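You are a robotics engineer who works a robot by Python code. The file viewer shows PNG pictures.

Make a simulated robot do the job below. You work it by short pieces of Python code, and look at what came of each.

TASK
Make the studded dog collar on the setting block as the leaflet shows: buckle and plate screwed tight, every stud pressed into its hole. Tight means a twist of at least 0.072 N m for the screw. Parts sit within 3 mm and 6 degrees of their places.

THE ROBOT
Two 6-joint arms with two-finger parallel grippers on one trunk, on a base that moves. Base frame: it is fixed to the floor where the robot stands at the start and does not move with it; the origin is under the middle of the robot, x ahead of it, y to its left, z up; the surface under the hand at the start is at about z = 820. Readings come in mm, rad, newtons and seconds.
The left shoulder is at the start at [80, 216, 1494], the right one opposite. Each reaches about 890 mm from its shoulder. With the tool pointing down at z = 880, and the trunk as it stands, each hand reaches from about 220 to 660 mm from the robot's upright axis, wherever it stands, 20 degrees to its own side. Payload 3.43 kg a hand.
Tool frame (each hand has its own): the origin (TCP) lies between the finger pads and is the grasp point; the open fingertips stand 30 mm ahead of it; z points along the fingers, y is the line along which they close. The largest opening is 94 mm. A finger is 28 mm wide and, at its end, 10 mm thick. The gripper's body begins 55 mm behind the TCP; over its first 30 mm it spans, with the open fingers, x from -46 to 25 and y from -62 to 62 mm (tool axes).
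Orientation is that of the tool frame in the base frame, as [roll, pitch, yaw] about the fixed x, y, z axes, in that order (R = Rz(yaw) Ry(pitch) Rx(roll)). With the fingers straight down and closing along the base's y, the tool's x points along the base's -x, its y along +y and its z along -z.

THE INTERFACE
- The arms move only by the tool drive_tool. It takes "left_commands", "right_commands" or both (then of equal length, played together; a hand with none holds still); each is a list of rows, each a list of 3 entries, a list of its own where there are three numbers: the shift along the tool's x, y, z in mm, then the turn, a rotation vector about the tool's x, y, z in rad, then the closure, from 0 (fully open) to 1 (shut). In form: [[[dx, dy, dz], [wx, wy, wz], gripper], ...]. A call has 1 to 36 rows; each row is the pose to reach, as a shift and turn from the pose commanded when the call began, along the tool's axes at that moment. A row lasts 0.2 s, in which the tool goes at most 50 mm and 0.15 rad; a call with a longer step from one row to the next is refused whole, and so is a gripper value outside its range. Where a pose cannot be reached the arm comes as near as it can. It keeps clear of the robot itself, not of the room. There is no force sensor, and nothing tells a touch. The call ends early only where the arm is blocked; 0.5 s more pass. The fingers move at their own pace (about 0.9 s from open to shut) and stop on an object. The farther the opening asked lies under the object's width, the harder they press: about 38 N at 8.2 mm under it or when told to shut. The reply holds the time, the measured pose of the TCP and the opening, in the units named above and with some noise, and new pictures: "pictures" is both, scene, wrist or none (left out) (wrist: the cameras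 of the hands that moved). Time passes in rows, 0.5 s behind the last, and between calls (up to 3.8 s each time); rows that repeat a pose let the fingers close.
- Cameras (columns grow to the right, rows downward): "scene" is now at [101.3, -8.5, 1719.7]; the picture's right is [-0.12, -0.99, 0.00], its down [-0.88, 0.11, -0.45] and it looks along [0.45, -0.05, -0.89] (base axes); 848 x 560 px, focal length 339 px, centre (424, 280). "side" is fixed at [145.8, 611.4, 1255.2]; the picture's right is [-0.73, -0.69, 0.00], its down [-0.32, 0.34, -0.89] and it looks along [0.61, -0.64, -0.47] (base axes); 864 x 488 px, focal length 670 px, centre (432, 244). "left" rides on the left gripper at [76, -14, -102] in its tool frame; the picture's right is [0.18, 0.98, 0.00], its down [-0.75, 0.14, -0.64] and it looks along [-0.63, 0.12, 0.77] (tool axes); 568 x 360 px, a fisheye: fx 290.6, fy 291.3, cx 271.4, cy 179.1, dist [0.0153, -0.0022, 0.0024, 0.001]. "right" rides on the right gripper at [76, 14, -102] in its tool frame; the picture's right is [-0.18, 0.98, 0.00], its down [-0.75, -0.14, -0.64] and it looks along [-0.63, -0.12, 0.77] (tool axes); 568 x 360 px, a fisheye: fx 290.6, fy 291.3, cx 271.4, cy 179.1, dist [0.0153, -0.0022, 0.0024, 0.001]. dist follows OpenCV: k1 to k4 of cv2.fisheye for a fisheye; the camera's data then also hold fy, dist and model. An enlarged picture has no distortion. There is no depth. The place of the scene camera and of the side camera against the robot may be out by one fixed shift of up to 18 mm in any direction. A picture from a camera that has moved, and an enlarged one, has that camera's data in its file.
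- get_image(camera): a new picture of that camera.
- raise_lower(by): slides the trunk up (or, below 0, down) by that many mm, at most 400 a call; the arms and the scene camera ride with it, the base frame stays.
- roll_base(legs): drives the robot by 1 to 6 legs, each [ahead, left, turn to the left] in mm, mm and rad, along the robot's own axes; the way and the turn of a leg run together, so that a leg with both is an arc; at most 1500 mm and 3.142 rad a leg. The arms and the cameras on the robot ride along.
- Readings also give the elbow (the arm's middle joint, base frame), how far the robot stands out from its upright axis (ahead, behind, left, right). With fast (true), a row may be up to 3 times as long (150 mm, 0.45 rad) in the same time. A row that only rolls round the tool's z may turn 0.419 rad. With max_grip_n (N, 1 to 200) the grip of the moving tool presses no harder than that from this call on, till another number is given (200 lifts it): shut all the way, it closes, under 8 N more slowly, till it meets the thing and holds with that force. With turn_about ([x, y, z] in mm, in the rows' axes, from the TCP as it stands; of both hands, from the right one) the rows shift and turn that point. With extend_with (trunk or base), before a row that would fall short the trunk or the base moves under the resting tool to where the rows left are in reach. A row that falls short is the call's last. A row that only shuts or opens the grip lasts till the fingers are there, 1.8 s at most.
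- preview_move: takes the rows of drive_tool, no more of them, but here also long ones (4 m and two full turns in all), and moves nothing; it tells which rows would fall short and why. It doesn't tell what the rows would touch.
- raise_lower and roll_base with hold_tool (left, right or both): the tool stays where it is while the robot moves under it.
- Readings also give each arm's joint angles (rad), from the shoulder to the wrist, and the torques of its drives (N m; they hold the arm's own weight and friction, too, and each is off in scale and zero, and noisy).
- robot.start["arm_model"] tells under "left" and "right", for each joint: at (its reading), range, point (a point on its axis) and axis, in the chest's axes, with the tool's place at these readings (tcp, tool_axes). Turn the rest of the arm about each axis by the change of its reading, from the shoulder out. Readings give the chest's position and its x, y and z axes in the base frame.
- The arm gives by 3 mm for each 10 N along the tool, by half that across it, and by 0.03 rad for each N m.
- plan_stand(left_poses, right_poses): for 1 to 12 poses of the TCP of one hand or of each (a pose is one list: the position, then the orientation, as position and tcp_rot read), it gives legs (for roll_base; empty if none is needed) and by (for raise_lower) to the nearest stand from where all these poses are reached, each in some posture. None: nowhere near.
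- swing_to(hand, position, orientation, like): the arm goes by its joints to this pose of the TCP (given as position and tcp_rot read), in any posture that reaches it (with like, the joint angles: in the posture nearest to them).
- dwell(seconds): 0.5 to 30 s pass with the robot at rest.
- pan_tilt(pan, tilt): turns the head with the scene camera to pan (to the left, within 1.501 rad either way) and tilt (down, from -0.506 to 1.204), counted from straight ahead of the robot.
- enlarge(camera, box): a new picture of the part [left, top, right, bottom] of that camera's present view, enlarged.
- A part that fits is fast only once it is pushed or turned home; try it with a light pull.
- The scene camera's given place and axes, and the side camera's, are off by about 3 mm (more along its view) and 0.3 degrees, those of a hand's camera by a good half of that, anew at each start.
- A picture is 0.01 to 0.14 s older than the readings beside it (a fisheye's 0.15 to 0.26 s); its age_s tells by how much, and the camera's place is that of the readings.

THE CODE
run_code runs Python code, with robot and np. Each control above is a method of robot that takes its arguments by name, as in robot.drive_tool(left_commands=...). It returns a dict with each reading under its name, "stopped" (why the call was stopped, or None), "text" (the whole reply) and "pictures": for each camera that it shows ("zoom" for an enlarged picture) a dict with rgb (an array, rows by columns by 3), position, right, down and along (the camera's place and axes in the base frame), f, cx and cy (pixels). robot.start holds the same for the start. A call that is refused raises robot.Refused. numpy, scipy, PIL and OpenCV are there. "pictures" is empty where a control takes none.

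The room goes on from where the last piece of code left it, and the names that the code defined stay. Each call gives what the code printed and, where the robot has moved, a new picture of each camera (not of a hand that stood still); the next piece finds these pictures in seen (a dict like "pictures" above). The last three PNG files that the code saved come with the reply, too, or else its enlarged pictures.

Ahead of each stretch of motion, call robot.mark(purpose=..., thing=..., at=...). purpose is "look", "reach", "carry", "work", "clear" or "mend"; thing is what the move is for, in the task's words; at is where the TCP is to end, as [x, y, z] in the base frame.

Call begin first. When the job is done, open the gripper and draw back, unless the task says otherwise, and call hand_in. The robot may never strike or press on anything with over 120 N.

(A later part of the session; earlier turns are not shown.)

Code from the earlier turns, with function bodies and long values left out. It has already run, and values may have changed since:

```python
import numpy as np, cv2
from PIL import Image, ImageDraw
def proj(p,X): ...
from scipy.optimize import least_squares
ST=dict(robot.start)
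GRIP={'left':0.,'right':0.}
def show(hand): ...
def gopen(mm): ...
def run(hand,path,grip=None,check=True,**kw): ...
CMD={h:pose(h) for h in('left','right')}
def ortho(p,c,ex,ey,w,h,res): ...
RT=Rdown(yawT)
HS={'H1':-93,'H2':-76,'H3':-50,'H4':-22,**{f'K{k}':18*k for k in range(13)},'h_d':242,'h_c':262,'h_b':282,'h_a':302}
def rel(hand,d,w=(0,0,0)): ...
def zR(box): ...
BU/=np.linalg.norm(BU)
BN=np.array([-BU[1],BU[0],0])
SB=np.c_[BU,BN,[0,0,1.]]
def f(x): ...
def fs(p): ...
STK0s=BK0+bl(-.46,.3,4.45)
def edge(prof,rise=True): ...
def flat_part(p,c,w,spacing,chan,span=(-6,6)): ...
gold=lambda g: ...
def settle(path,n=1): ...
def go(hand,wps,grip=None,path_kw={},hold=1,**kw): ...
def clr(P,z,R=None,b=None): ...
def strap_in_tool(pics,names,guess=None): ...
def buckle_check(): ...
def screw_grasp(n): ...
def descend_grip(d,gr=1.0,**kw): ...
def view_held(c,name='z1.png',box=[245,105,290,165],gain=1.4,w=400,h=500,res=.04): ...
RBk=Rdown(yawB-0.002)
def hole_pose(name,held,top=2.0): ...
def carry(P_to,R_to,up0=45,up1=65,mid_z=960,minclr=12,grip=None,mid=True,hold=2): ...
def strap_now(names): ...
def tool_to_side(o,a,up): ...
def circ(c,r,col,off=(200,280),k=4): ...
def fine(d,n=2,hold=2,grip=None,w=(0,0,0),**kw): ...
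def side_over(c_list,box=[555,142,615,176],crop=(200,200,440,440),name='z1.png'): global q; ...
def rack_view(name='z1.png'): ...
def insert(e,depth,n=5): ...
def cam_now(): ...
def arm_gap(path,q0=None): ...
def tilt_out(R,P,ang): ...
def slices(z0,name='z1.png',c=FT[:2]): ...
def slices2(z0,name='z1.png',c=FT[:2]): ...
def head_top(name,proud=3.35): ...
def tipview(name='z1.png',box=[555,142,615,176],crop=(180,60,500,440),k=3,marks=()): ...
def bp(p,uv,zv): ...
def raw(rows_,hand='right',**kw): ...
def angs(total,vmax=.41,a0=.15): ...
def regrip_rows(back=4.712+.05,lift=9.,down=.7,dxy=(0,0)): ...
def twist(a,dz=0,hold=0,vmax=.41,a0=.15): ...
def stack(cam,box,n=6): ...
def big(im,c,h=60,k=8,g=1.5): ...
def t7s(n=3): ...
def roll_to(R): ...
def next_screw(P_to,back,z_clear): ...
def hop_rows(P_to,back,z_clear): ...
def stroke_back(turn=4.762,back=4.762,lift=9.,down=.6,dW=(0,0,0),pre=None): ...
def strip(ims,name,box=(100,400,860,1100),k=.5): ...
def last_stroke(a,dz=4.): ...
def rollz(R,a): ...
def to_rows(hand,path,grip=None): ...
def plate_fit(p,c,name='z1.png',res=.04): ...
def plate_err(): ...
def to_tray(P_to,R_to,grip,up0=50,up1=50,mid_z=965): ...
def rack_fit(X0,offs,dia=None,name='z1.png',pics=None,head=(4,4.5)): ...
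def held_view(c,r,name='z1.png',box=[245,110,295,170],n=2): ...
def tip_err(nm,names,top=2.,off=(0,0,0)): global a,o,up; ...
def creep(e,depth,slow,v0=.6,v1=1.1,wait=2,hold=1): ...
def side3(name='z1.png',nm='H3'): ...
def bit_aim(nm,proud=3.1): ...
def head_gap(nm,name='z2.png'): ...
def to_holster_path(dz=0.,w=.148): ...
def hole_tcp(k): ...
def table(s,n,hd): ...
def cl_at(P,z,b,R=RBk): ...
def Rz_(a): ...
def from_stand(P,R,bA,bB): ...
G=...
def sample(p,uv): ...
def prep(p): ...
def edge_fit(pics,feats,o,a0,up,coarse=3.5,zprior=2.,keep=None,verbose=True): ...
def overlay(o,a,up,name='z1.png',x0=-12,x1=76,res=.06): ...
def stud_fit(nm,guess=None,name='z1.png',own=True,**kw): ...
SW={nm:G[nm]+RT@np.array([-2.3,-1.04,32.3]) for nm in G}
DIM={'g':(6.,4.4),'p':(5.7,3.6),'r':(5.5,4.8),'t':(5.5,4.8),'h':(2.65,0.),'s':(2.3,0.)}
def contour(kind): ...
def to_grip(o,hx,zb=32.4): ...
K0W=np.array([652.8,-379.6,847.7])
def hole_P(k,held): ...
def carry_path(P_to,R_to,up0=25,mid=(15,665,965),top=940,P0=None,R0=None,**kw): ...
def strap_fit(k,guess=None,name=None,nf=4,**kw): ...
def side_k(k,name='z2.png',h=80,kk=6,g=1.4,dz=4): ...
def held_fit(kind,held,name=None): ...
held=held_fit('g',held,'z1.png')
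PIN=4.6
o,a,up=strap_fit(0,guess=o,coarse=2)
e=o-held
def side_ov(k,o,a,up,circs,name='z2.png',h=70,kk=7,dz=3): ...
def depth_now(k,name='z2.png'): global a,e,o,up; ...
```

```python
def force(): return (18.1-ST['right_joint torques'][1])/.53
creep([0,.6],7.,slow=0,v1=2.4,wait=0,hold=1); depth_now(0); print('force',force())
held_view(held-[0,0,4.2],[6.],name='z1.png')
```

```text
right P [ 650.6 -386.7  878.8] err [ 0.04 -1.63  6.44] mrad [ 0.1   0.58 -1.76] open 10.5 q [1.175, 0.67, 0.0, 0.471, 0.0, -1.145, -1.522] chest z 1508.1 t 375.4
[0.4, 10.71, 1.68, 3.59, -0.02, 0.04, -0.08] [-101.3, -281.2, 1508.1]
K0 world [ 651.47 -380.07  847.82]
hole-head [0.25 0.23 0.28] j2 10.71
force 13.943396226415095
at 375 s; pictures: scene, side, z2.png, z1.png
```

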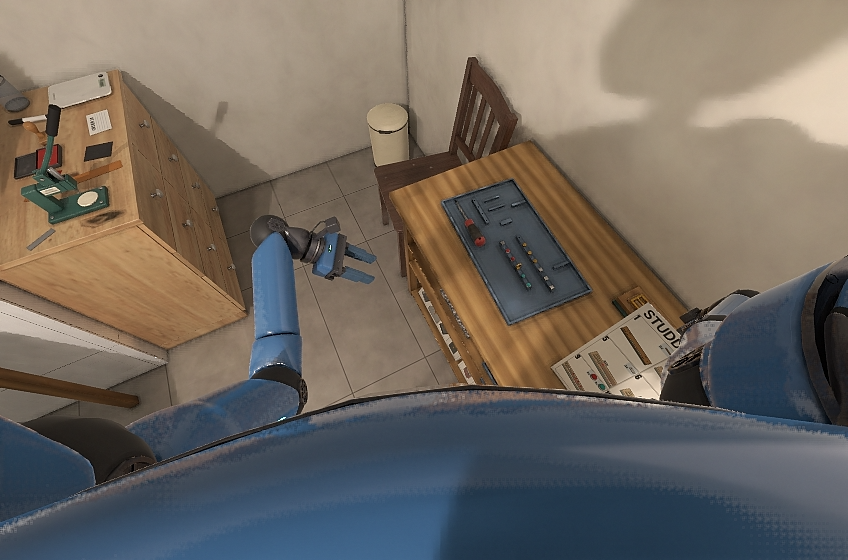

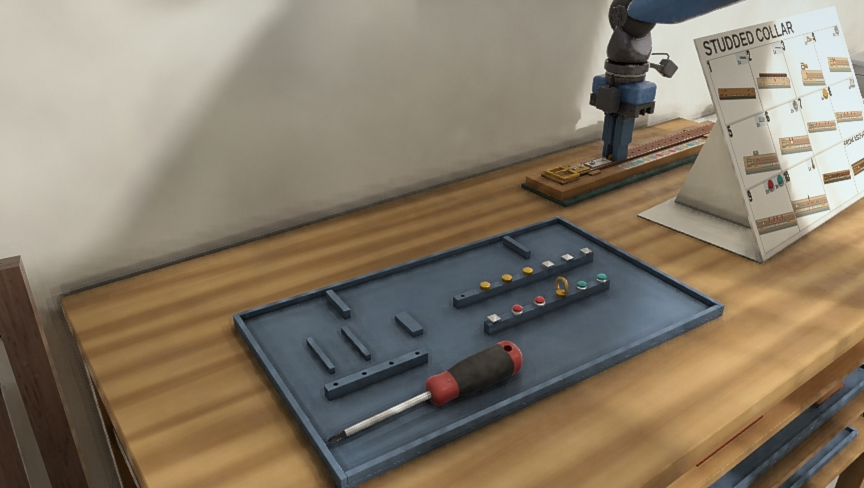

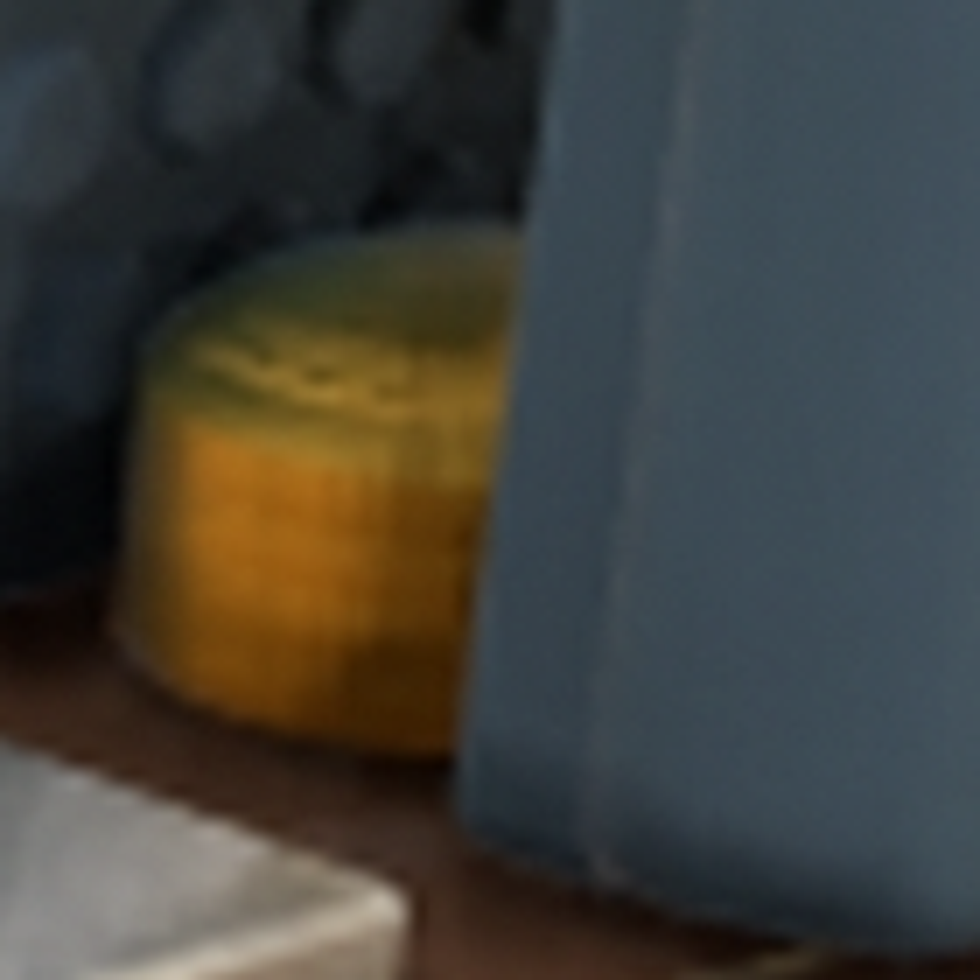

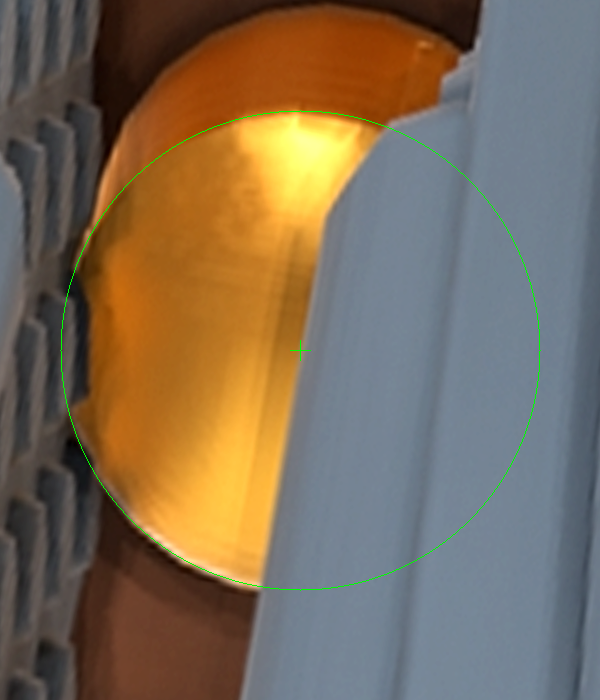

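```python
def side_wide(name=None):
    zs=stack('side',[575,135,655,180],2); im=np.clip(zs['rgb']*1.5,0,255).astype(np.uint8)
    if name: Image.fromarray(im).save(name)
    return im
w0=side_wide()
run('right',settle([rel('right',[0,-.3,-4]),rel('right',[0,-.6,-7.5]),rel('right',[0,-.6,-9.5])],2)); show('right'); print(force())
depth_now(0); w1=side_wide(); Image.fromarray(np.vstack([w0,w1])).save('z1.png')
```

```text
right P [ 651.8 -388.2  881.7] err [ 0.65 -3.03 -0.16] mrad [-1.33  3.89 -1.77] open 10.5 q [1.173, 0.635, 0.0, 0.557, 0.0, -1.196, -1.52] chest z 1507.8 t 376.5
2.3018867924528346
K0 world [ 653.16 -379.36  849.23]
hole-head [0.47 0.36 1.97] j2 16.88
at 377 s; pictures: scene, side, z2.png, z1.png
```

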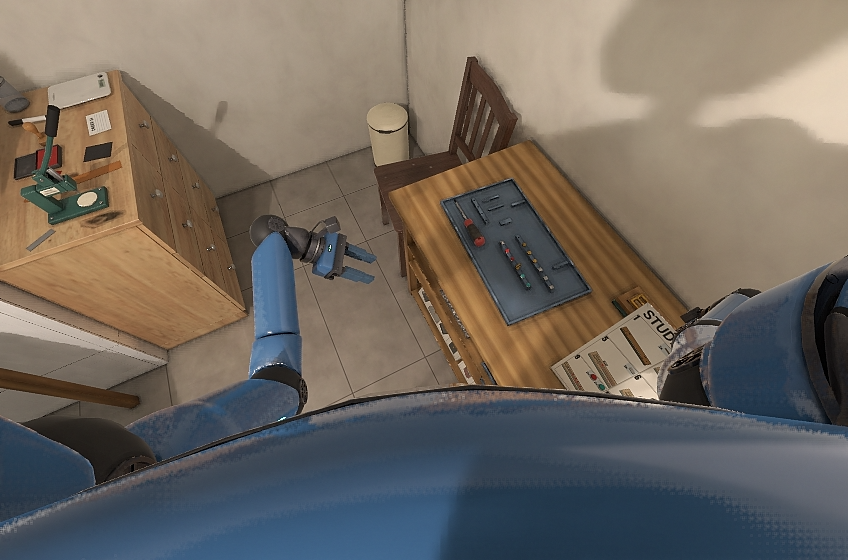

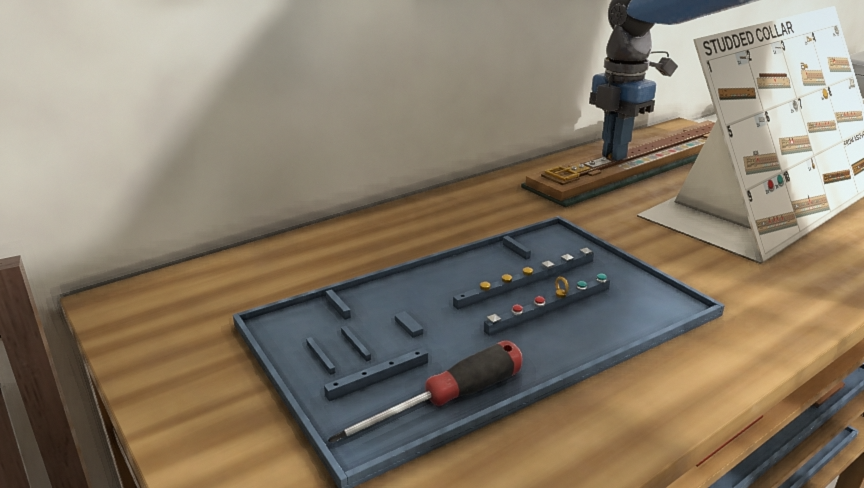

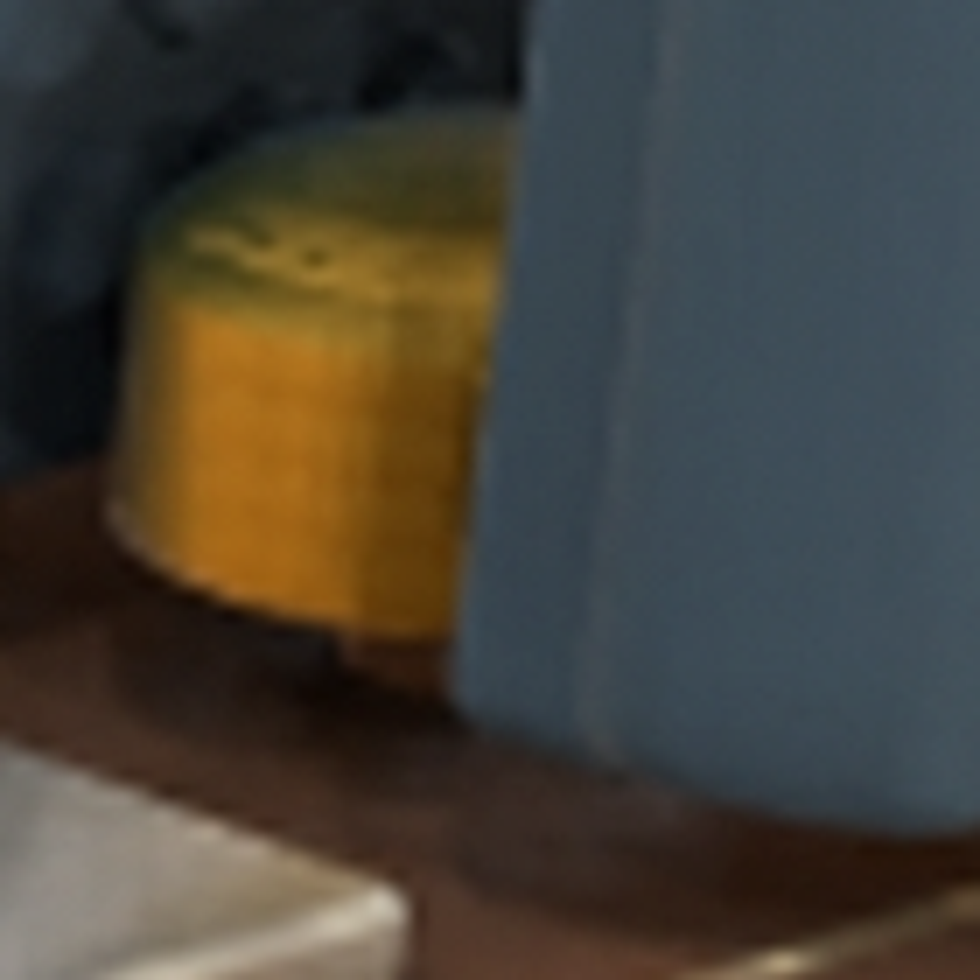

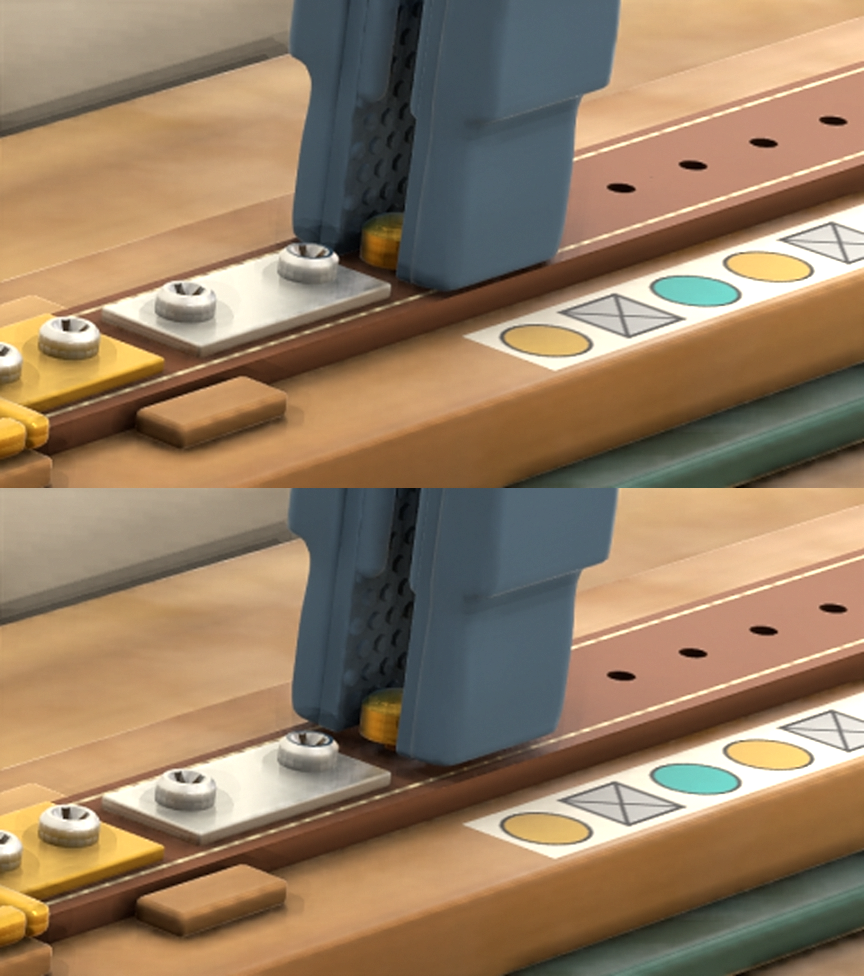

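```python
robot.mark(purpose="mend",thing="gold stud",at=[float(x) for x in CMD['right'][0]-[0,0,1.]])
pp=rel('right',[.2,.2,.7])
run('right',[pp,pp],[1.0,gopen(15.5)]); show('right')
o,a,up=strap_fit(0,guess=o,coarse=1.5,zprior=4,verbose=False); print(o)
s_free=side_k(0,'z1.png',h=70,kk=7,dz=3)
hf=held_fit('g',o+[0,0,0],'z2.png')
```

```text
right P [ 651.7 -388.1  881.8] err [ 0.79 -2.77  0.64] mrad [-1.33  3.89 -1.77] open 15.6 q [1.173, 0.635, 0.0, 0.559, 0.0, -1.197, -1.52] chest z 1507.8 t 377.4
K0 world [ 653.02 -379.41  848.3 ]
[-7.54 -0.87 34.69]
held [-8.09 -1.29 34.69] n 16 mad 0.024311442030221158
at 377 s; pictures: scene, right, side, z1.png, z2.png
```

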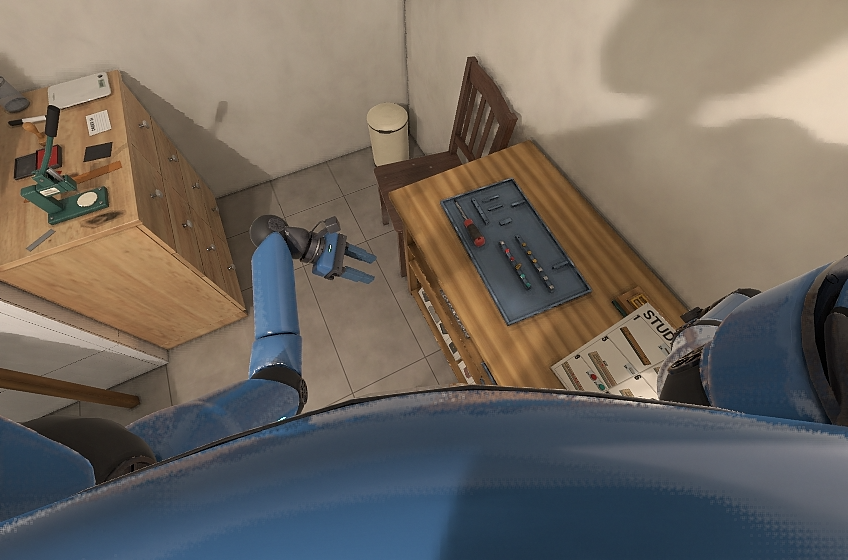

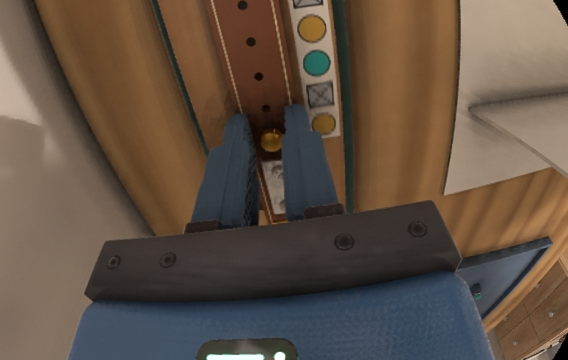

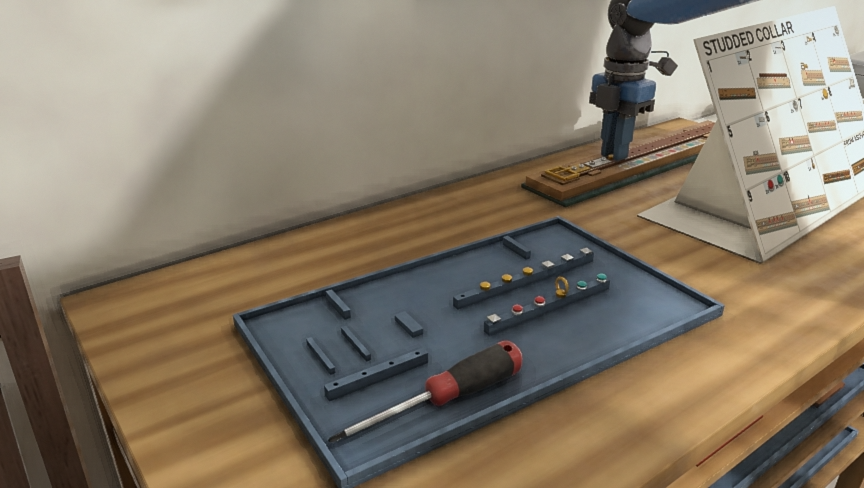

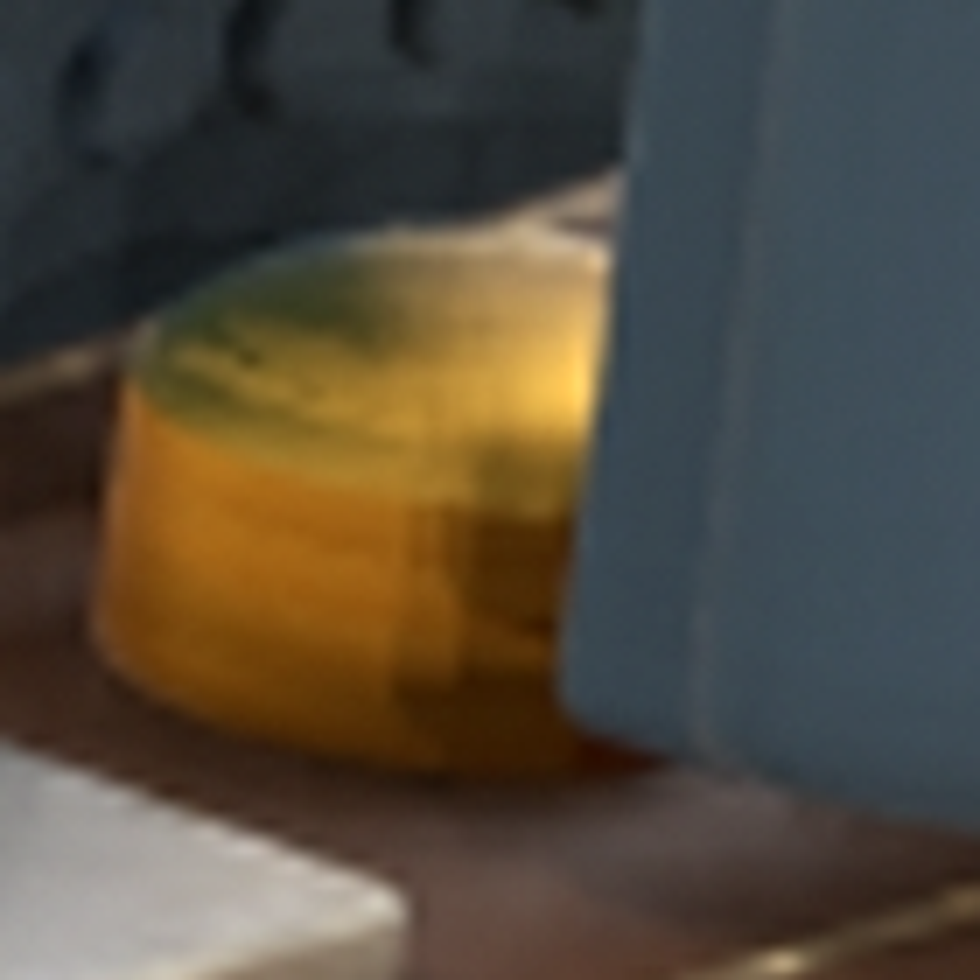

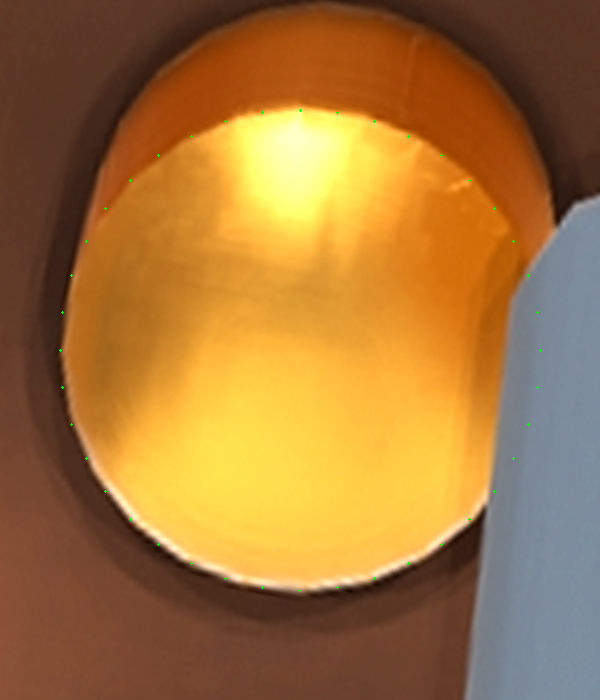

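```python
import inspect
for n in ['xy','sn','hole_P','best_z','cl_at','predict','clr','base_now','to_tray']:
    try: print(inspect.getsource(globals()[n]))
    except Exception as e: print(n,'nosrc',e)
np.set_printoptions(precision=2,suppress=True)
print({k:np.round(v,1) for k,v in SW.items()})
print({k:np.round(v,1) for k,v in G.items()})
print(RT, RBk, K0W, BU, BN)
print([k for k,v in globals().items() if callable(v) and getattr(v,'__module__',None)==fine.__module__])
print(ST.keys())
```

```text
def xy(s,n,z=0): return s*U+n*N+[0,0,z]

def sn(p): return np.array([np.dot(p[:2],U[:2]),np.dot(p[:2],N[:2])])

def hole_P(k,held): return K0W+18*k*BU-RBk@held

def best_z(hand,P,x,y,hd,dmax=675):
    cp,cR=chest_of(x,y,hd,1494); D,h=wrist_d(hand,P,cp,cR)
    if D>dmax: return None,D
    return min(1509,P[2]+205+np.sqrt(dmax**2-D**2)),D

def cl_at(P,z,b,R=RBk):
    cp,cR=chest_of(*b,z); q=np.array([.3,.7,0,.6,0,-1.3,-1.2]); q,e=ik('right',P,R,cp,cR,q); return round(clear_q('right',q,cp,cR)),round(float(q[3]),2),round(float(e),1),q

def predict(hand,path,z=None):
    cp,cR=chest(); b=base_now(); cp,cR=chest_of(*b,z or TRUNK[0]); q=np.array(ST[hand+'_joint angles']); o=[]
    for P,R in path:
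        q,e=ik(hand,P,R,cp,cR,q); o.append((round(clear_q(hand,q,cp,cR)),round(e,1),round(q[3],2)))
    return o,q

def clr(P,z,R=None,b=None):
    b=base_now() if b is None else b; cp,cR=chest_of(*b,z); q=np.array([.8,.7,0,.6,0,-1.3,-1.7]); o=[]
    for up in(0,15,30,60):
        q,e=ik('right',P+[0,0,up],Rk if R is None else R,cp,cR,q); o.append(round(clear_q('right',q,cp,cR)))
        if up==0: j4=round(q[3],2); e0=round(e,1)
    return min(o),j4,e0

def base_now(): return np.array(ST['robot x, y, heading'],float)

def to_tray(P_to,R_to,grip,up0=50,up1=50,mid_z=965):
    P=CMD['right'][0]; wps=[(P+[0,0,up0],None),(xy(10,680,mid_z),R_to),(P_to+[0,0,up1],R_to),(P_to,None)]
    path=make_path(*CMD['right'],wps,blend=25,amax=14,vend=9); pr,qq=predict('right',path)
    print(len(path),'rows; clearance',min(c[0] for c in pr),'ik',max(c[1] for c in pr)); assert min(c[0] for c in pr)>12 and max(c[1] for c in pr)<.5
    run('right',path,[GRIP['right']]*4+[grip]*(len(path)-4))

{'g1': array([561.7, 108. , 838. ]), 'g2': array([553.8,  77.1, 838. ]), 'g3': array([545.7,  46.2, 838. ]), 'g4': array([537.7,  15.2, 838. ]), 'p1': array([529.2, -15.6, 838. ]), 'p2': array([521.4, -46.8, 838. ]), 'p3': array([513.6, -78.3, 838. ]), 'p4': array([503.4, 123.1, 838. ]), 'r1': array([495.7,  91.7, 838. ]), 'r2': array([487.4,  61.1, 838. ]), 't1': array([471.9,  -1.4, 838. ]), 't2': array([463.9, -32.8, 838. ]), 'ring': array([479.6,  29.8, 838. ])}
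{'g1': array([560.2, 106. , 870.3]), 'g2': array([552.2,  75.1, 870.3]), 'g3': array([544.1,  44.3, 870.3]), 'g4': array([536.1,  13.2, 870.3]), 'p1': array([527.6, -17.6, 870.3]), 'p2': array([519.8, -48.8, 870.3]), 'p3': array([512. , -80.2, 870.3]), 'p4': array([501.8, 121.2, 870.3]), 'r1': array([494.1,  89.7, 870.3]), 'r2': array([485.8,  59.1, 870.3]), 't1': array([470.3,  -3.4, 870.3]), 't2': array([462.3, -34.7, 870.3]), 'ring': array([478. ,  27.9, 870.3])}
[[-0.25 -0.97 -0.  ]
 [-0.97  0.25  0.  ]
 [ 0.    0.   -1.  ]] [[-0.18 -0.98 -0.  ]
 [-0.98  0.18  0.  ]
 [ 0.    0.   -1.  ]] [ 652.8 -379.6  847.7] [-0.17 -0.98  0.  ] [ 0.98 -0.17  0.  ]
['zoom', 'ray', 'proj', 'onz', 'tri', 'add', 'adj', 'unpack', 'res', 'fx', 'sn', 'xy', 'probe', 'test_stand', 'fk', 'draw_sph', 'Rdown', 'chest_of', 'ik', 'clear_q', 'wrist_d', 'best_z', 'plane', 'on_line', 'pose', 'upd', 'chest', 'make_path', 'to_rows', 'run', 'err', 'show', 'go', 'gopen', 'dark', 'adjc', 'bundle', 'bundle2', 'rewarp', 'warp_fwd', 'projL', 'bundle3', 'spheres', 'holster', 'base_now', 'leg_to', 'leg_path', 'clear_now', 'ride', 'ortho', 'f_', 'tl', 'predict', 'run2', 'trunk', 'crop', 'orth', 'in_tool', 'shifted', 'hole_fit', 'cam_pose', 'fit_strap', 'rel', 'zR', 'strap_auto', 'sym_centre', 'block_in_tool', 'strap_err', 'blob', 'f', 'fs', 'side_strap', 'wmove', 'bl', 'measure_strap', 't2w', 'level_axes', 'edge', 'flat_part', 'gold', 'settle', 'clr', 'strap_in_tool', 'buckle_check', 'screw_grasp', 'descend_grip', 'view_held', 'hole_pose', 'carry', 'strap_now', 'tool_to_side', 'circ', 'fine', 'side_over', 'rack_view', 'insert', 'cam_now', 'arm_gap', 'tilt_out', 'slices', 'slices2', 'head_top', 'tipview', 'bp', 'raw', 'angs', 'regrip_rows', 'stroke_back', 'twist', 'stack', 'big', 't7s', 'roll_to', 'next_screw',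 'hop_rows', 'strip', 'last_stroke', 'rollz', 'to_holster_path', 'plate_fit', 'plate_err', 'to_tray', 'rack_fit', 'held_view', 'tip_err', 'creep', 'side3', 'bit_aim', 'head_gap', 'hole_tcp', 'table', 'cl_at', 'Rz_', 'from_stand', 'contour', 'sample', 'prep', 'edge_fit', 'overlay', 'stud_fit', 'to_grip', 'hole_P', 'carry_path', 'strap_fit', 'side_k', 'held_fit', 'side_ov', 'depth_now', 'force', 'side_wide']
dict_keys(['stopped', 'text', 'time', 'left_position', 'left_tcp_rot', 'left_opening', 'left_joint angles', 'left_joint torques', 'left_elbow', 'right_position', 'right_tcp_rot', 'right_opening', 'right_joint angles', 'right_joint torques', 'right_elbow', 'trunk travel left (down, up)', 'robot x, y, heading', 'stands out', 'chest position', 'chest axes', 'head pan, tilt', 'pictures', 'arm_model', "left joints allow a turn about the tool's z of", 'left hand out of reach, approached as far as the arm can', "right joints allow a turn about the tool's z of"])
at 377 s; pictures: none, as the robot has not moved
```

```python
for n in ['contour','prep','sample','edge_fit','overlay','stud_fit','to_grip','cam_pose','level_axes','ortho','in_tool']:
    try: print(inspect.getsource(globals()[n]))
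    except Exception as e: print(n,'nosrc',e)
print(held,o,HS)
p=zR([215,60,335,180]); Image.fromarray(p['rgb']).save('z1.png')
side_k(0,'z2.png',h=110,kk=4)
r=robot.get_image(camera='side'); Image.fromarray(r['pictures']['side']['rgb']).save('z3.png')
```

```text
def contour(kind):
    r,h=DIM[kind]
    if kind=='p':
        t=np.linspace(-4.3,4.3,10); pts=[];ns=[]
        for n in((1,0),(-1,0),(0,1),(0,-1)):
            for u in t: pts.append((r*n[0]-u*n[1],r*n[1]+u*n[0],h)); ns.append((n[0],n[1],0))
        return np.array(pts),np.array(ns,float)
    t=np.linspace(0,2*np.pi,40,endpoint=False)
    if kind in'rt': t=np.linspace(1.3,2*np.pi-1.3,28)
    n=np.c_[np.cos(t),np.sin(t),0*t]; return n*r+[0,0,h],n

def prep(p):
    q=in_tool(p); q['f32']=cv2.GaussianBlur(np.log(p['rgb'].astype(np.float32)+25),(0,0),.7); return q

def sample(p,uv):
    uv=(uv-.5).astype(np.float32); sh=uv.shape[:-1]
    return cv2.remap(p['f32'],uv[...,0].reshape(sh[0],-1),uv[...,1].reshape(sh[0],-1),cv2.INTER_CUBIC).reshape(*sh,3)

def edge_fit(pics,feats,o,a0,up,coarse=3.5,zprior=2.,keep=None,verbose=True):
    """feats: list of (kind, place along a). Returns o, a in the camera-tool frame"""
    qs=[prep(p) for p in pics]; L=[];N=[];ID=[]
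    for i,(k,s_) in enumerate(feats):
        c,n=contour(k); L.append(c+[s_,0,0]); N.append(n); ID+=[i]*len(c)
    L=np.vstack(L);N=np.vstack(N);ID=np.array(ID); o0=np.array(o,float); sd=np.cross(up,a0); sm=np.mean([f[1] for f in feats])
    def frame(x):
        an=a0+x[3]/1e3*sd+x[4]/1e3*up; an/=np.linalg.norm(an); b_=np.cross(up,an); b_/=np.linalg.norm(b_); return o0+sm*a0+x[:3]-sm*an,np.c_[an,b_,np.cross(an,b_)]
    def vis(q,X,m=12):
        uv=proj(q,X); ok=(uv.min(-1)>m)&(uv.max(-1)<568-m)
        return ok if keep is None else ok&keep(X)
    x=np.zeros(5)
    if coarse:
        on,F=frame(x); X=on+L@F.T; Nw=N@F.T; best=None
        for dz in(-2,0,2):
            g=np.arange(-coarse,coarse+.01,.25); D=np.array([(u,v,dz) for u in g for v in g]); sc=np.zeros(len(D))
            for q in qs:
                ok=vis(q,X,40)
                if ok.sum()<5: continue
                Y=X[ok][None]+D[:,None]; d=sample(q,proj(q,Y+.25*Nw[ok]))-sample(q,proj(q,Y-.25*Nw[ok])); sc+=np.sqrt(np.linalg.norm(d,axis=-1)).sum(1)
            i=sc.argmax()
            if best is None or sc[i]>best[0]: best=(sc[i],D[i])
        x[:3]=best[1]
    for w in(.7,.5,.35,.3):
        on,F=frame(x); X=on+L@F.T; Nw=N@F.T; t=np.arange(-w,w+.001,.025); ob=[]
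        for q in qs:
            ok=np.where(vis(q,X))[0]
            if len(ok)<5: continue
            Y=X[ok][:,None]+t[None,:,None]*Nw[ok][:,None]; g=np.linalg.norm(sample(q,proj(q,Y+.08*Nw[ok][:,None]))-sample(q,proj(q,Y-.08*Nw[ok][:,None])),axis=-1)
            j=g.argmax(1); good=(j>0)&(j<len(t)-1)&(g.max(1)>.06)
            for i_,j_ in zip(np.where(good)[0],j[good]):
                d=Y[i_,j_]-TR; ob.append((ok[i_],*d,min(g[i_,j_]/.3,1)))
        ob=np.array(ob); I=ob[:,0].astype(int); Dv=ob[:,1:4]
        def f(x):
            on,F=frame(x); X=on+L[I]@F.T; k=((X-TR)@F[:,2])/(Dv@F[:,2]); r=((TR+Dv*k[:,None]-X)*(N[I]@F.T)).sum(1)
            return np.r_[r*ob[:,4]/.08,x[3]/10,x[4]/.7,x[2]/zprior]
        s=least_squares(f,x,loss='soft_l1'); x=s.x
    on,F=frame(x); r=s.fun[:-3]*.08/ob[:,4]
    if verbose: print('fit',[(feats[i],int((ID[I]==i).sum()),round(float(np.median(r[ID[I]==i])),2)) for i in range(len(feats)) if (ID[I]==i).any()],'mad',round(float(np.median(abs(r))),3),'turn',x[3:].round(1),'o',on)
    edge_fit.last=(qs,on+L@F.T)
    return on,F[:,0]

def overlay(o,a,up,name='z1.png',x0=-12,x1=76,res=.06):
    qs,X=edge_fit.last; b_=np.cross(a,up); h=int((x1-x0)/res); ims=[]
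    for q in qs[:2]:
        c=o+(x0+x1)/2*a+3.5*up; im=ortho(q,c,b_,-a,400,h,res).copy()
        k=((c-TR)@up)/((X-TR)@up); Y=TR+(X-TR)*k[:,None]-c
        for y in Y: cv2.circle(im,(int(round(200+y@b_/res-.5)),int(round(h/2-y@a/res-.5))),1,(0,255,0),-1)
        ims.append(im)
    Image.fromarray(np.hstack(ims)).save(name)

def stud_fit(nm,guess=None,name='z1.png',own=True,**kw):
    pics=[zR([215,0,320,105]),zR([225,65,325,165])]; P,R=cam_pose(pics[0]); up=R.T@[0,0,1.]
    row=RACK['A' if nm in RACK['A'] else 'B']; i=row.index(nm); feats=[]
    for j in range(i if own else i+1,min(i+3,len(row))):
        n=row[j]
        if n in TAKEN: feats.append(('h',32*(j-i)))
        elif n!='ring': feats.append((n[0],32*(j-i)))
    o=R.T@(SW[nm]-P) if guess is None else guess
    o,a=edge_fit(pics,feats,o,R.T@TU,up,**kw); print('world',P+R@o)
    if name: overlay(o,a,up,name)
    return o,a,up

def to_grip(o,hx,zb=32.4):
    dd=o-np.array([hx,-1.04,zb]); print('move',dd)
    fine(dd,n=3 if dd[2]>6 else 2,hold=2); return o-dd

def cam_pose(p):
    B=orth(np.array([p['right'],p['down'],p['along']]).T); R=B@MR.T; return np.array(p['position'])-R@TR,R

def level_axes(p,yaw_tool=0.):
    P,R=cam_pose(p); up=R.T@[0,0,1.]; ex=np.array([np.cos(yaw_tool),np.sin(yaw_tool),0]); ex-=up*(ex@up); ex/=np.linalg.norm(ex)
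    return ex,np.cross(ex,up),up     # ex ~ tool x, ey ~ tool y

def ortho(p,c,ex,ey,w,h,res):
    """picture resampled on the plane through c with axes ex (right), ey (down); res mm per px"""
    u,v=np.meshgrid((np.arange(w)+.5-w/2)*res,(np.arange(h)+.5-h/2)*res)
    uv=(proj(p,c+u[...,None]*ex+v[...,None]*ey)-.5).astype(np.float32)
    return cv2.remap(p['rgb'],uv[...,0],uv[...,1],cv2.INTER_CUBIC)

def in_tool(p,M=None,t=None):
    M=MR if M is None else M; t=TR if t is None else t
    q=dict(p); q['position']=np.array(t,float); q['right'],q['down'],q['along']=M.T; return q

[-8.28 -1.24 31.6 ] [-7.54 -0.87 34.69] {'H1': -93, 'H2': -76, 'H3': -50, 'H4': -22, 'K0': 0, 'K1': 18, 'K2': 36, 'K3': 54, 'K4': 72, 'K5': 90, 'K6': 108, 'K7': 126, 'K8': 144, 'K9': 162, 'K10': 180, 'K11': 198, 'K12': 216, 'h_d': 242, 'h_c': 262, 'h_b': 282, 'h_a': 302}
at 377 s; pictures: z1.png, z2.png, z3.png
```

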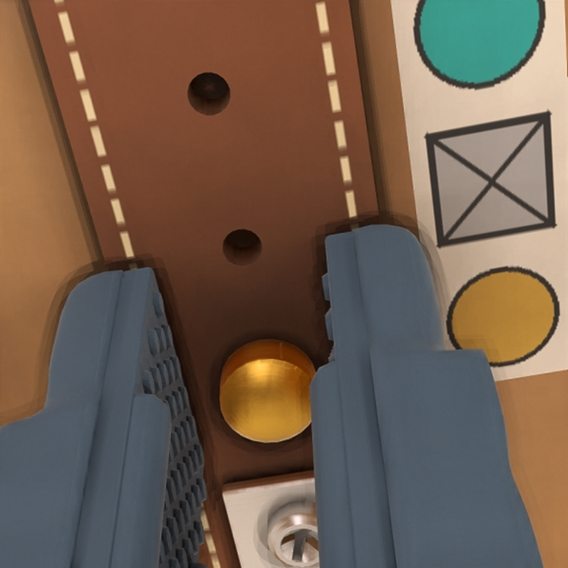

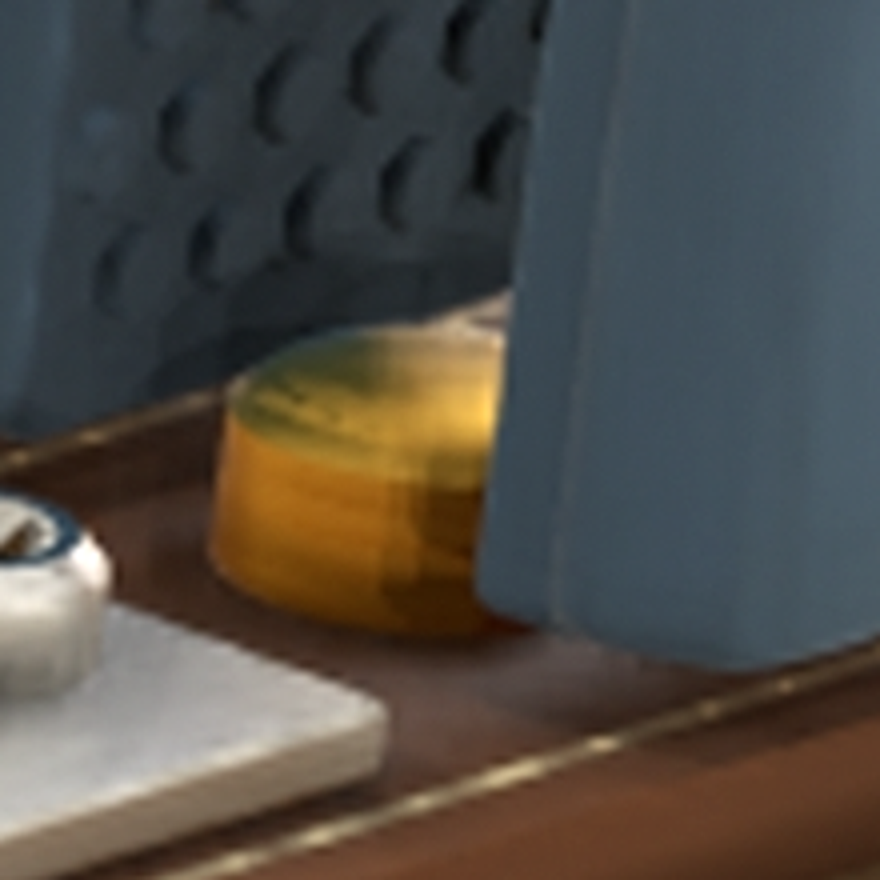

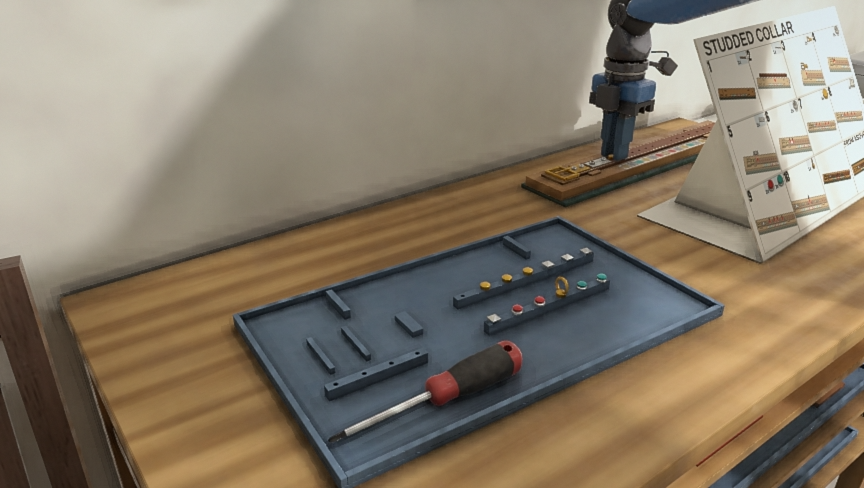

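```python
p=stack('side',[690,0,864,260],3); Image.fromarray(p['rgb']).save('z1.png'); print(p['rgb'].shape)
p=stack('side',[760,75,864,155],3); Image.fromarray(p['rgb']).save('z2.png')
r=robot.get_image(camera='scene'); Image.fromarray(r['pictures']['scene']['rgb']).save('z3.png')
print(ST['head pan, tilt'])
```

```text
(488, 864, 3)
[-0.119, 1.1]
at 377 s; pictures: z1.png, z2.png, z3.png
```

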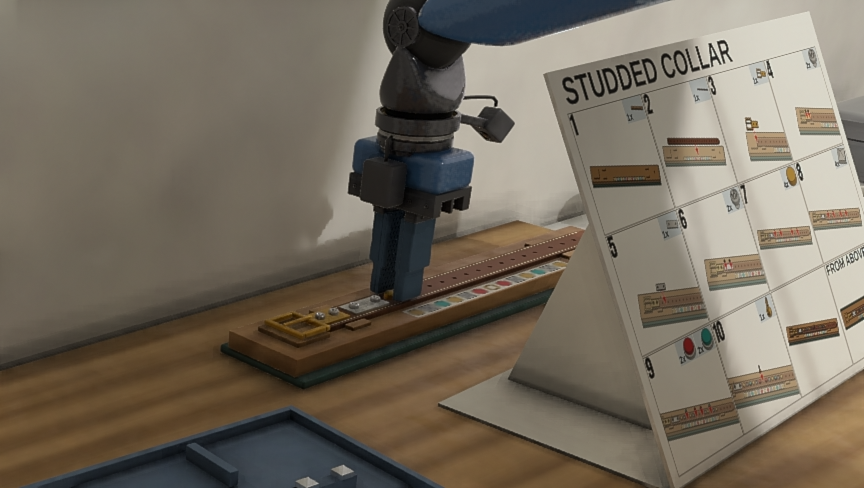

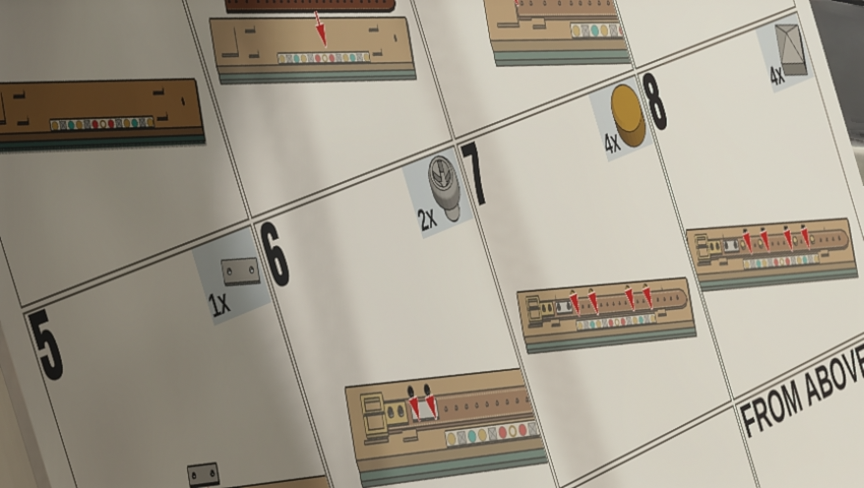

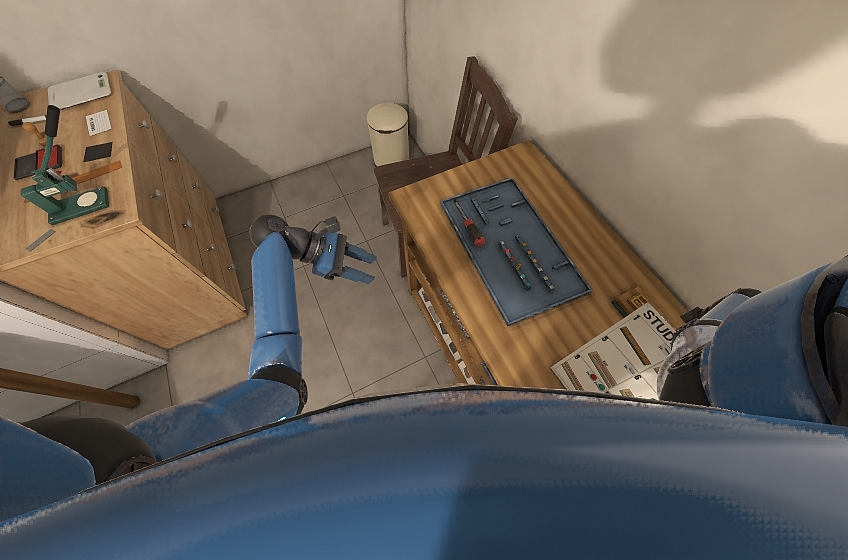

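```python
robot.mark(purpose="mend",thing="gold stud",at=list(map(float,CMD['right'][0]-[0,0,1.2])))
o,a,up=strap_fit(0,guess=o,coarse=1.5,zprior=4)
path=[rel('right',[0,0,.8]),rel('right',[0,0,1.2])]; path=settle(path,4)
r=run('right',path,[GRIP['right'],gopen(13),1,1,1,1],max_grip_n=200); show('right'); print(ST['right_joint torques'],force())
o,a,up=strap_fit(0,guess=o-[0,0,1.2],coarse=1.5,zprior=4)
side_k(0,'z2.png',h=70,kk=7,dz=3)
```

```text
fit [(('s', 18), 39, -0.05), (('s', 36), 80, -0.03), (('s', 54), 40, -0.03), (('s', 72), 38, -0.03)] mad 0.027 turn [-0.7 -0.2] o [-7.54 -0.87 34.7 ]
K0 world [ 653.02 -379.41  848.29]
right P [ 651.3 -385.8  879.7] err [ 0.39 -0.47 -0.26] mrad [-1.33  3.89 -1.77] open 10.7 q [1.175, 0.641, 0.0, 0.543, -0.002, -1.187, -1.52] chest z 1507.8 t 379.4
[0.4, 17.39, 1.64, 6.97, -0.08, -0.14, -0.08] 1.3396226415094354
fit [(('s', 18), 34, -0.05), (('s', 36), 80, -0.03), (('s', 54), 40, -0.03), (('s', 72), 40, -0.03)] mad 0.026 turn [-1.3 -0.2] o [-8.29 -1.06 32.75]
K0 world [ 653.   -379.76  847.82]
at 379 s; pictures: scene, right, side, z2.png
```

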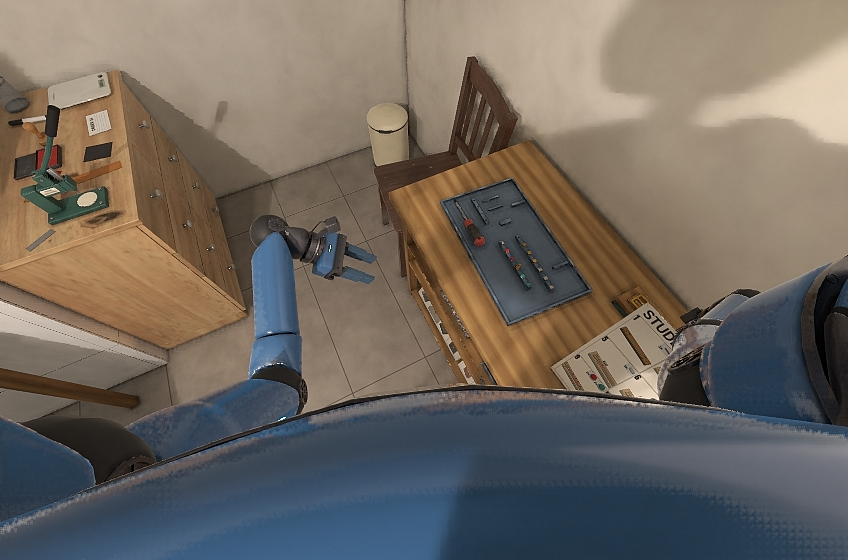

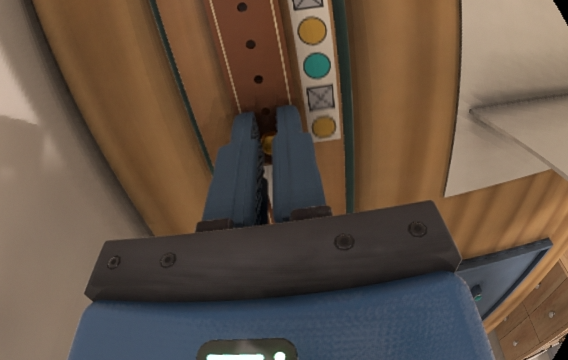

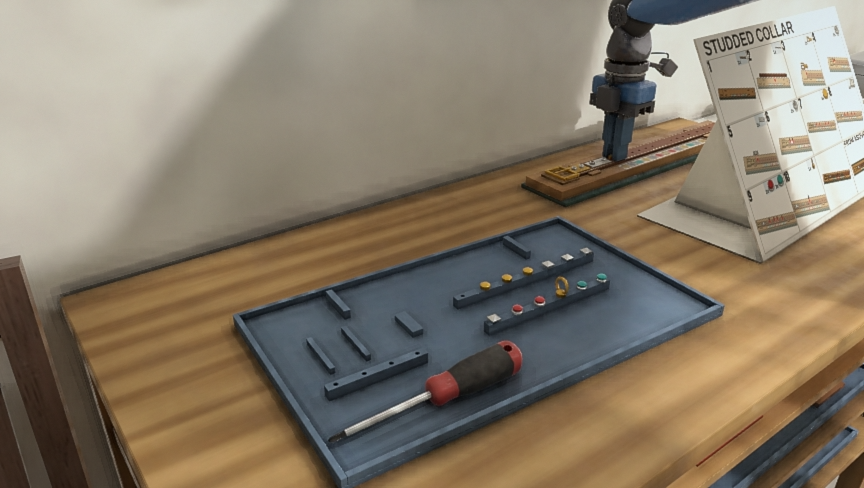

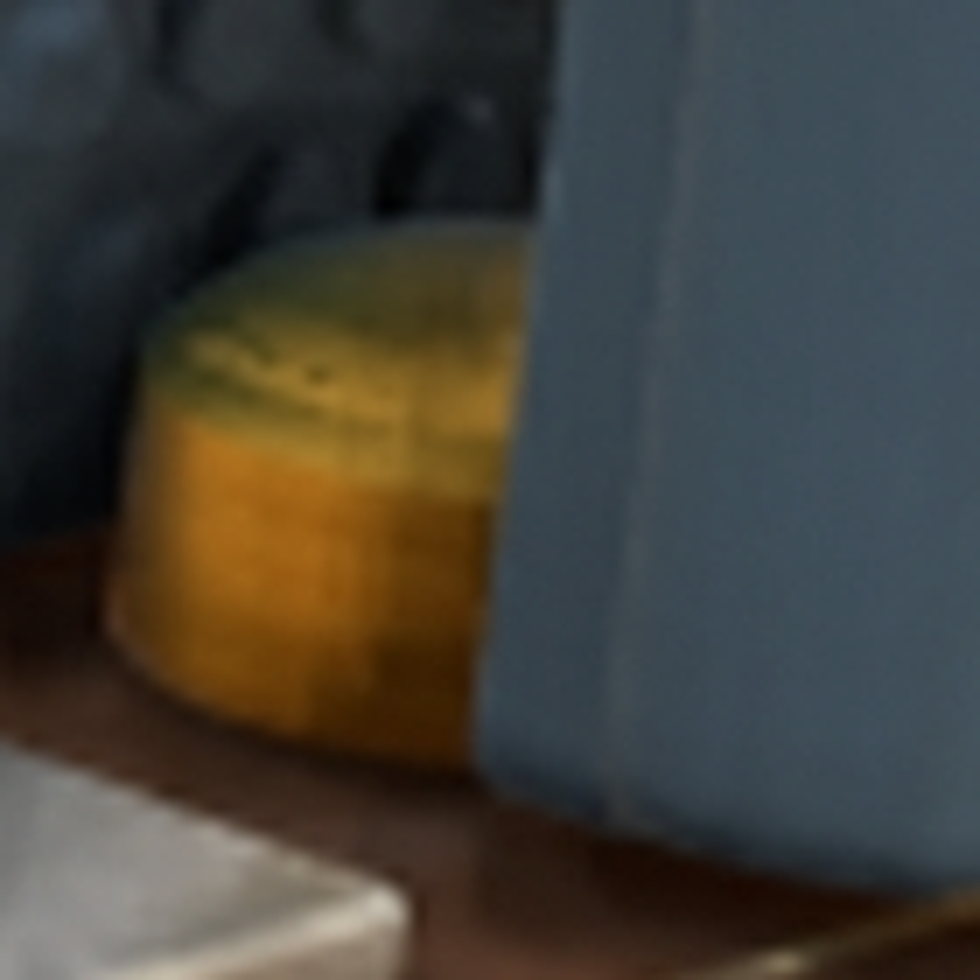

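```python
PRE=CMD['right']
robot.mark(purpose="work",thing="gold stud",at=list(map(float,CMD['right'][0]-[0,0,1])))
path=[rel('right',[0,.09*k,k]) for k in (2.5,5.5,8.5,11)]
r=run('right',settle(path,1)); show('right'); print(ST['right_joint torques'],force())
o,a,up=strap_fit(0,guess=o,coarse=1.5,zprior=4)
side_k(0,'z2.png',h=70,kk=7,dz=3)
```

```text
right P [ 650.6 -387.9  877.5] err [ 0.66 -2.74  8.54] mrad [ 1.27  1.39 -1.76] open 10.7 q [1.175, 0.702, 0.0, 0.407, 0.002, -1.114, -1.524] chest z 1507.6 t 380.5
[-0.32, 9.65, 1.52, 3.43, 0.09, 1.36, 0.01] 15.943396226415096
fit [(('s', 18), 33, -0.05), (('s', 36), 80, -0.03), (('s', 54), 40, -0.03), (('s', 72), 40, -0.03)] mad 0.03 turn [-0.2 -0.2] o [-8.47 -1.09 32.61]
K0 world [ 653.62 -378.13  846.66]
at 381 s; pictures: scene, left, side, z2.png
```

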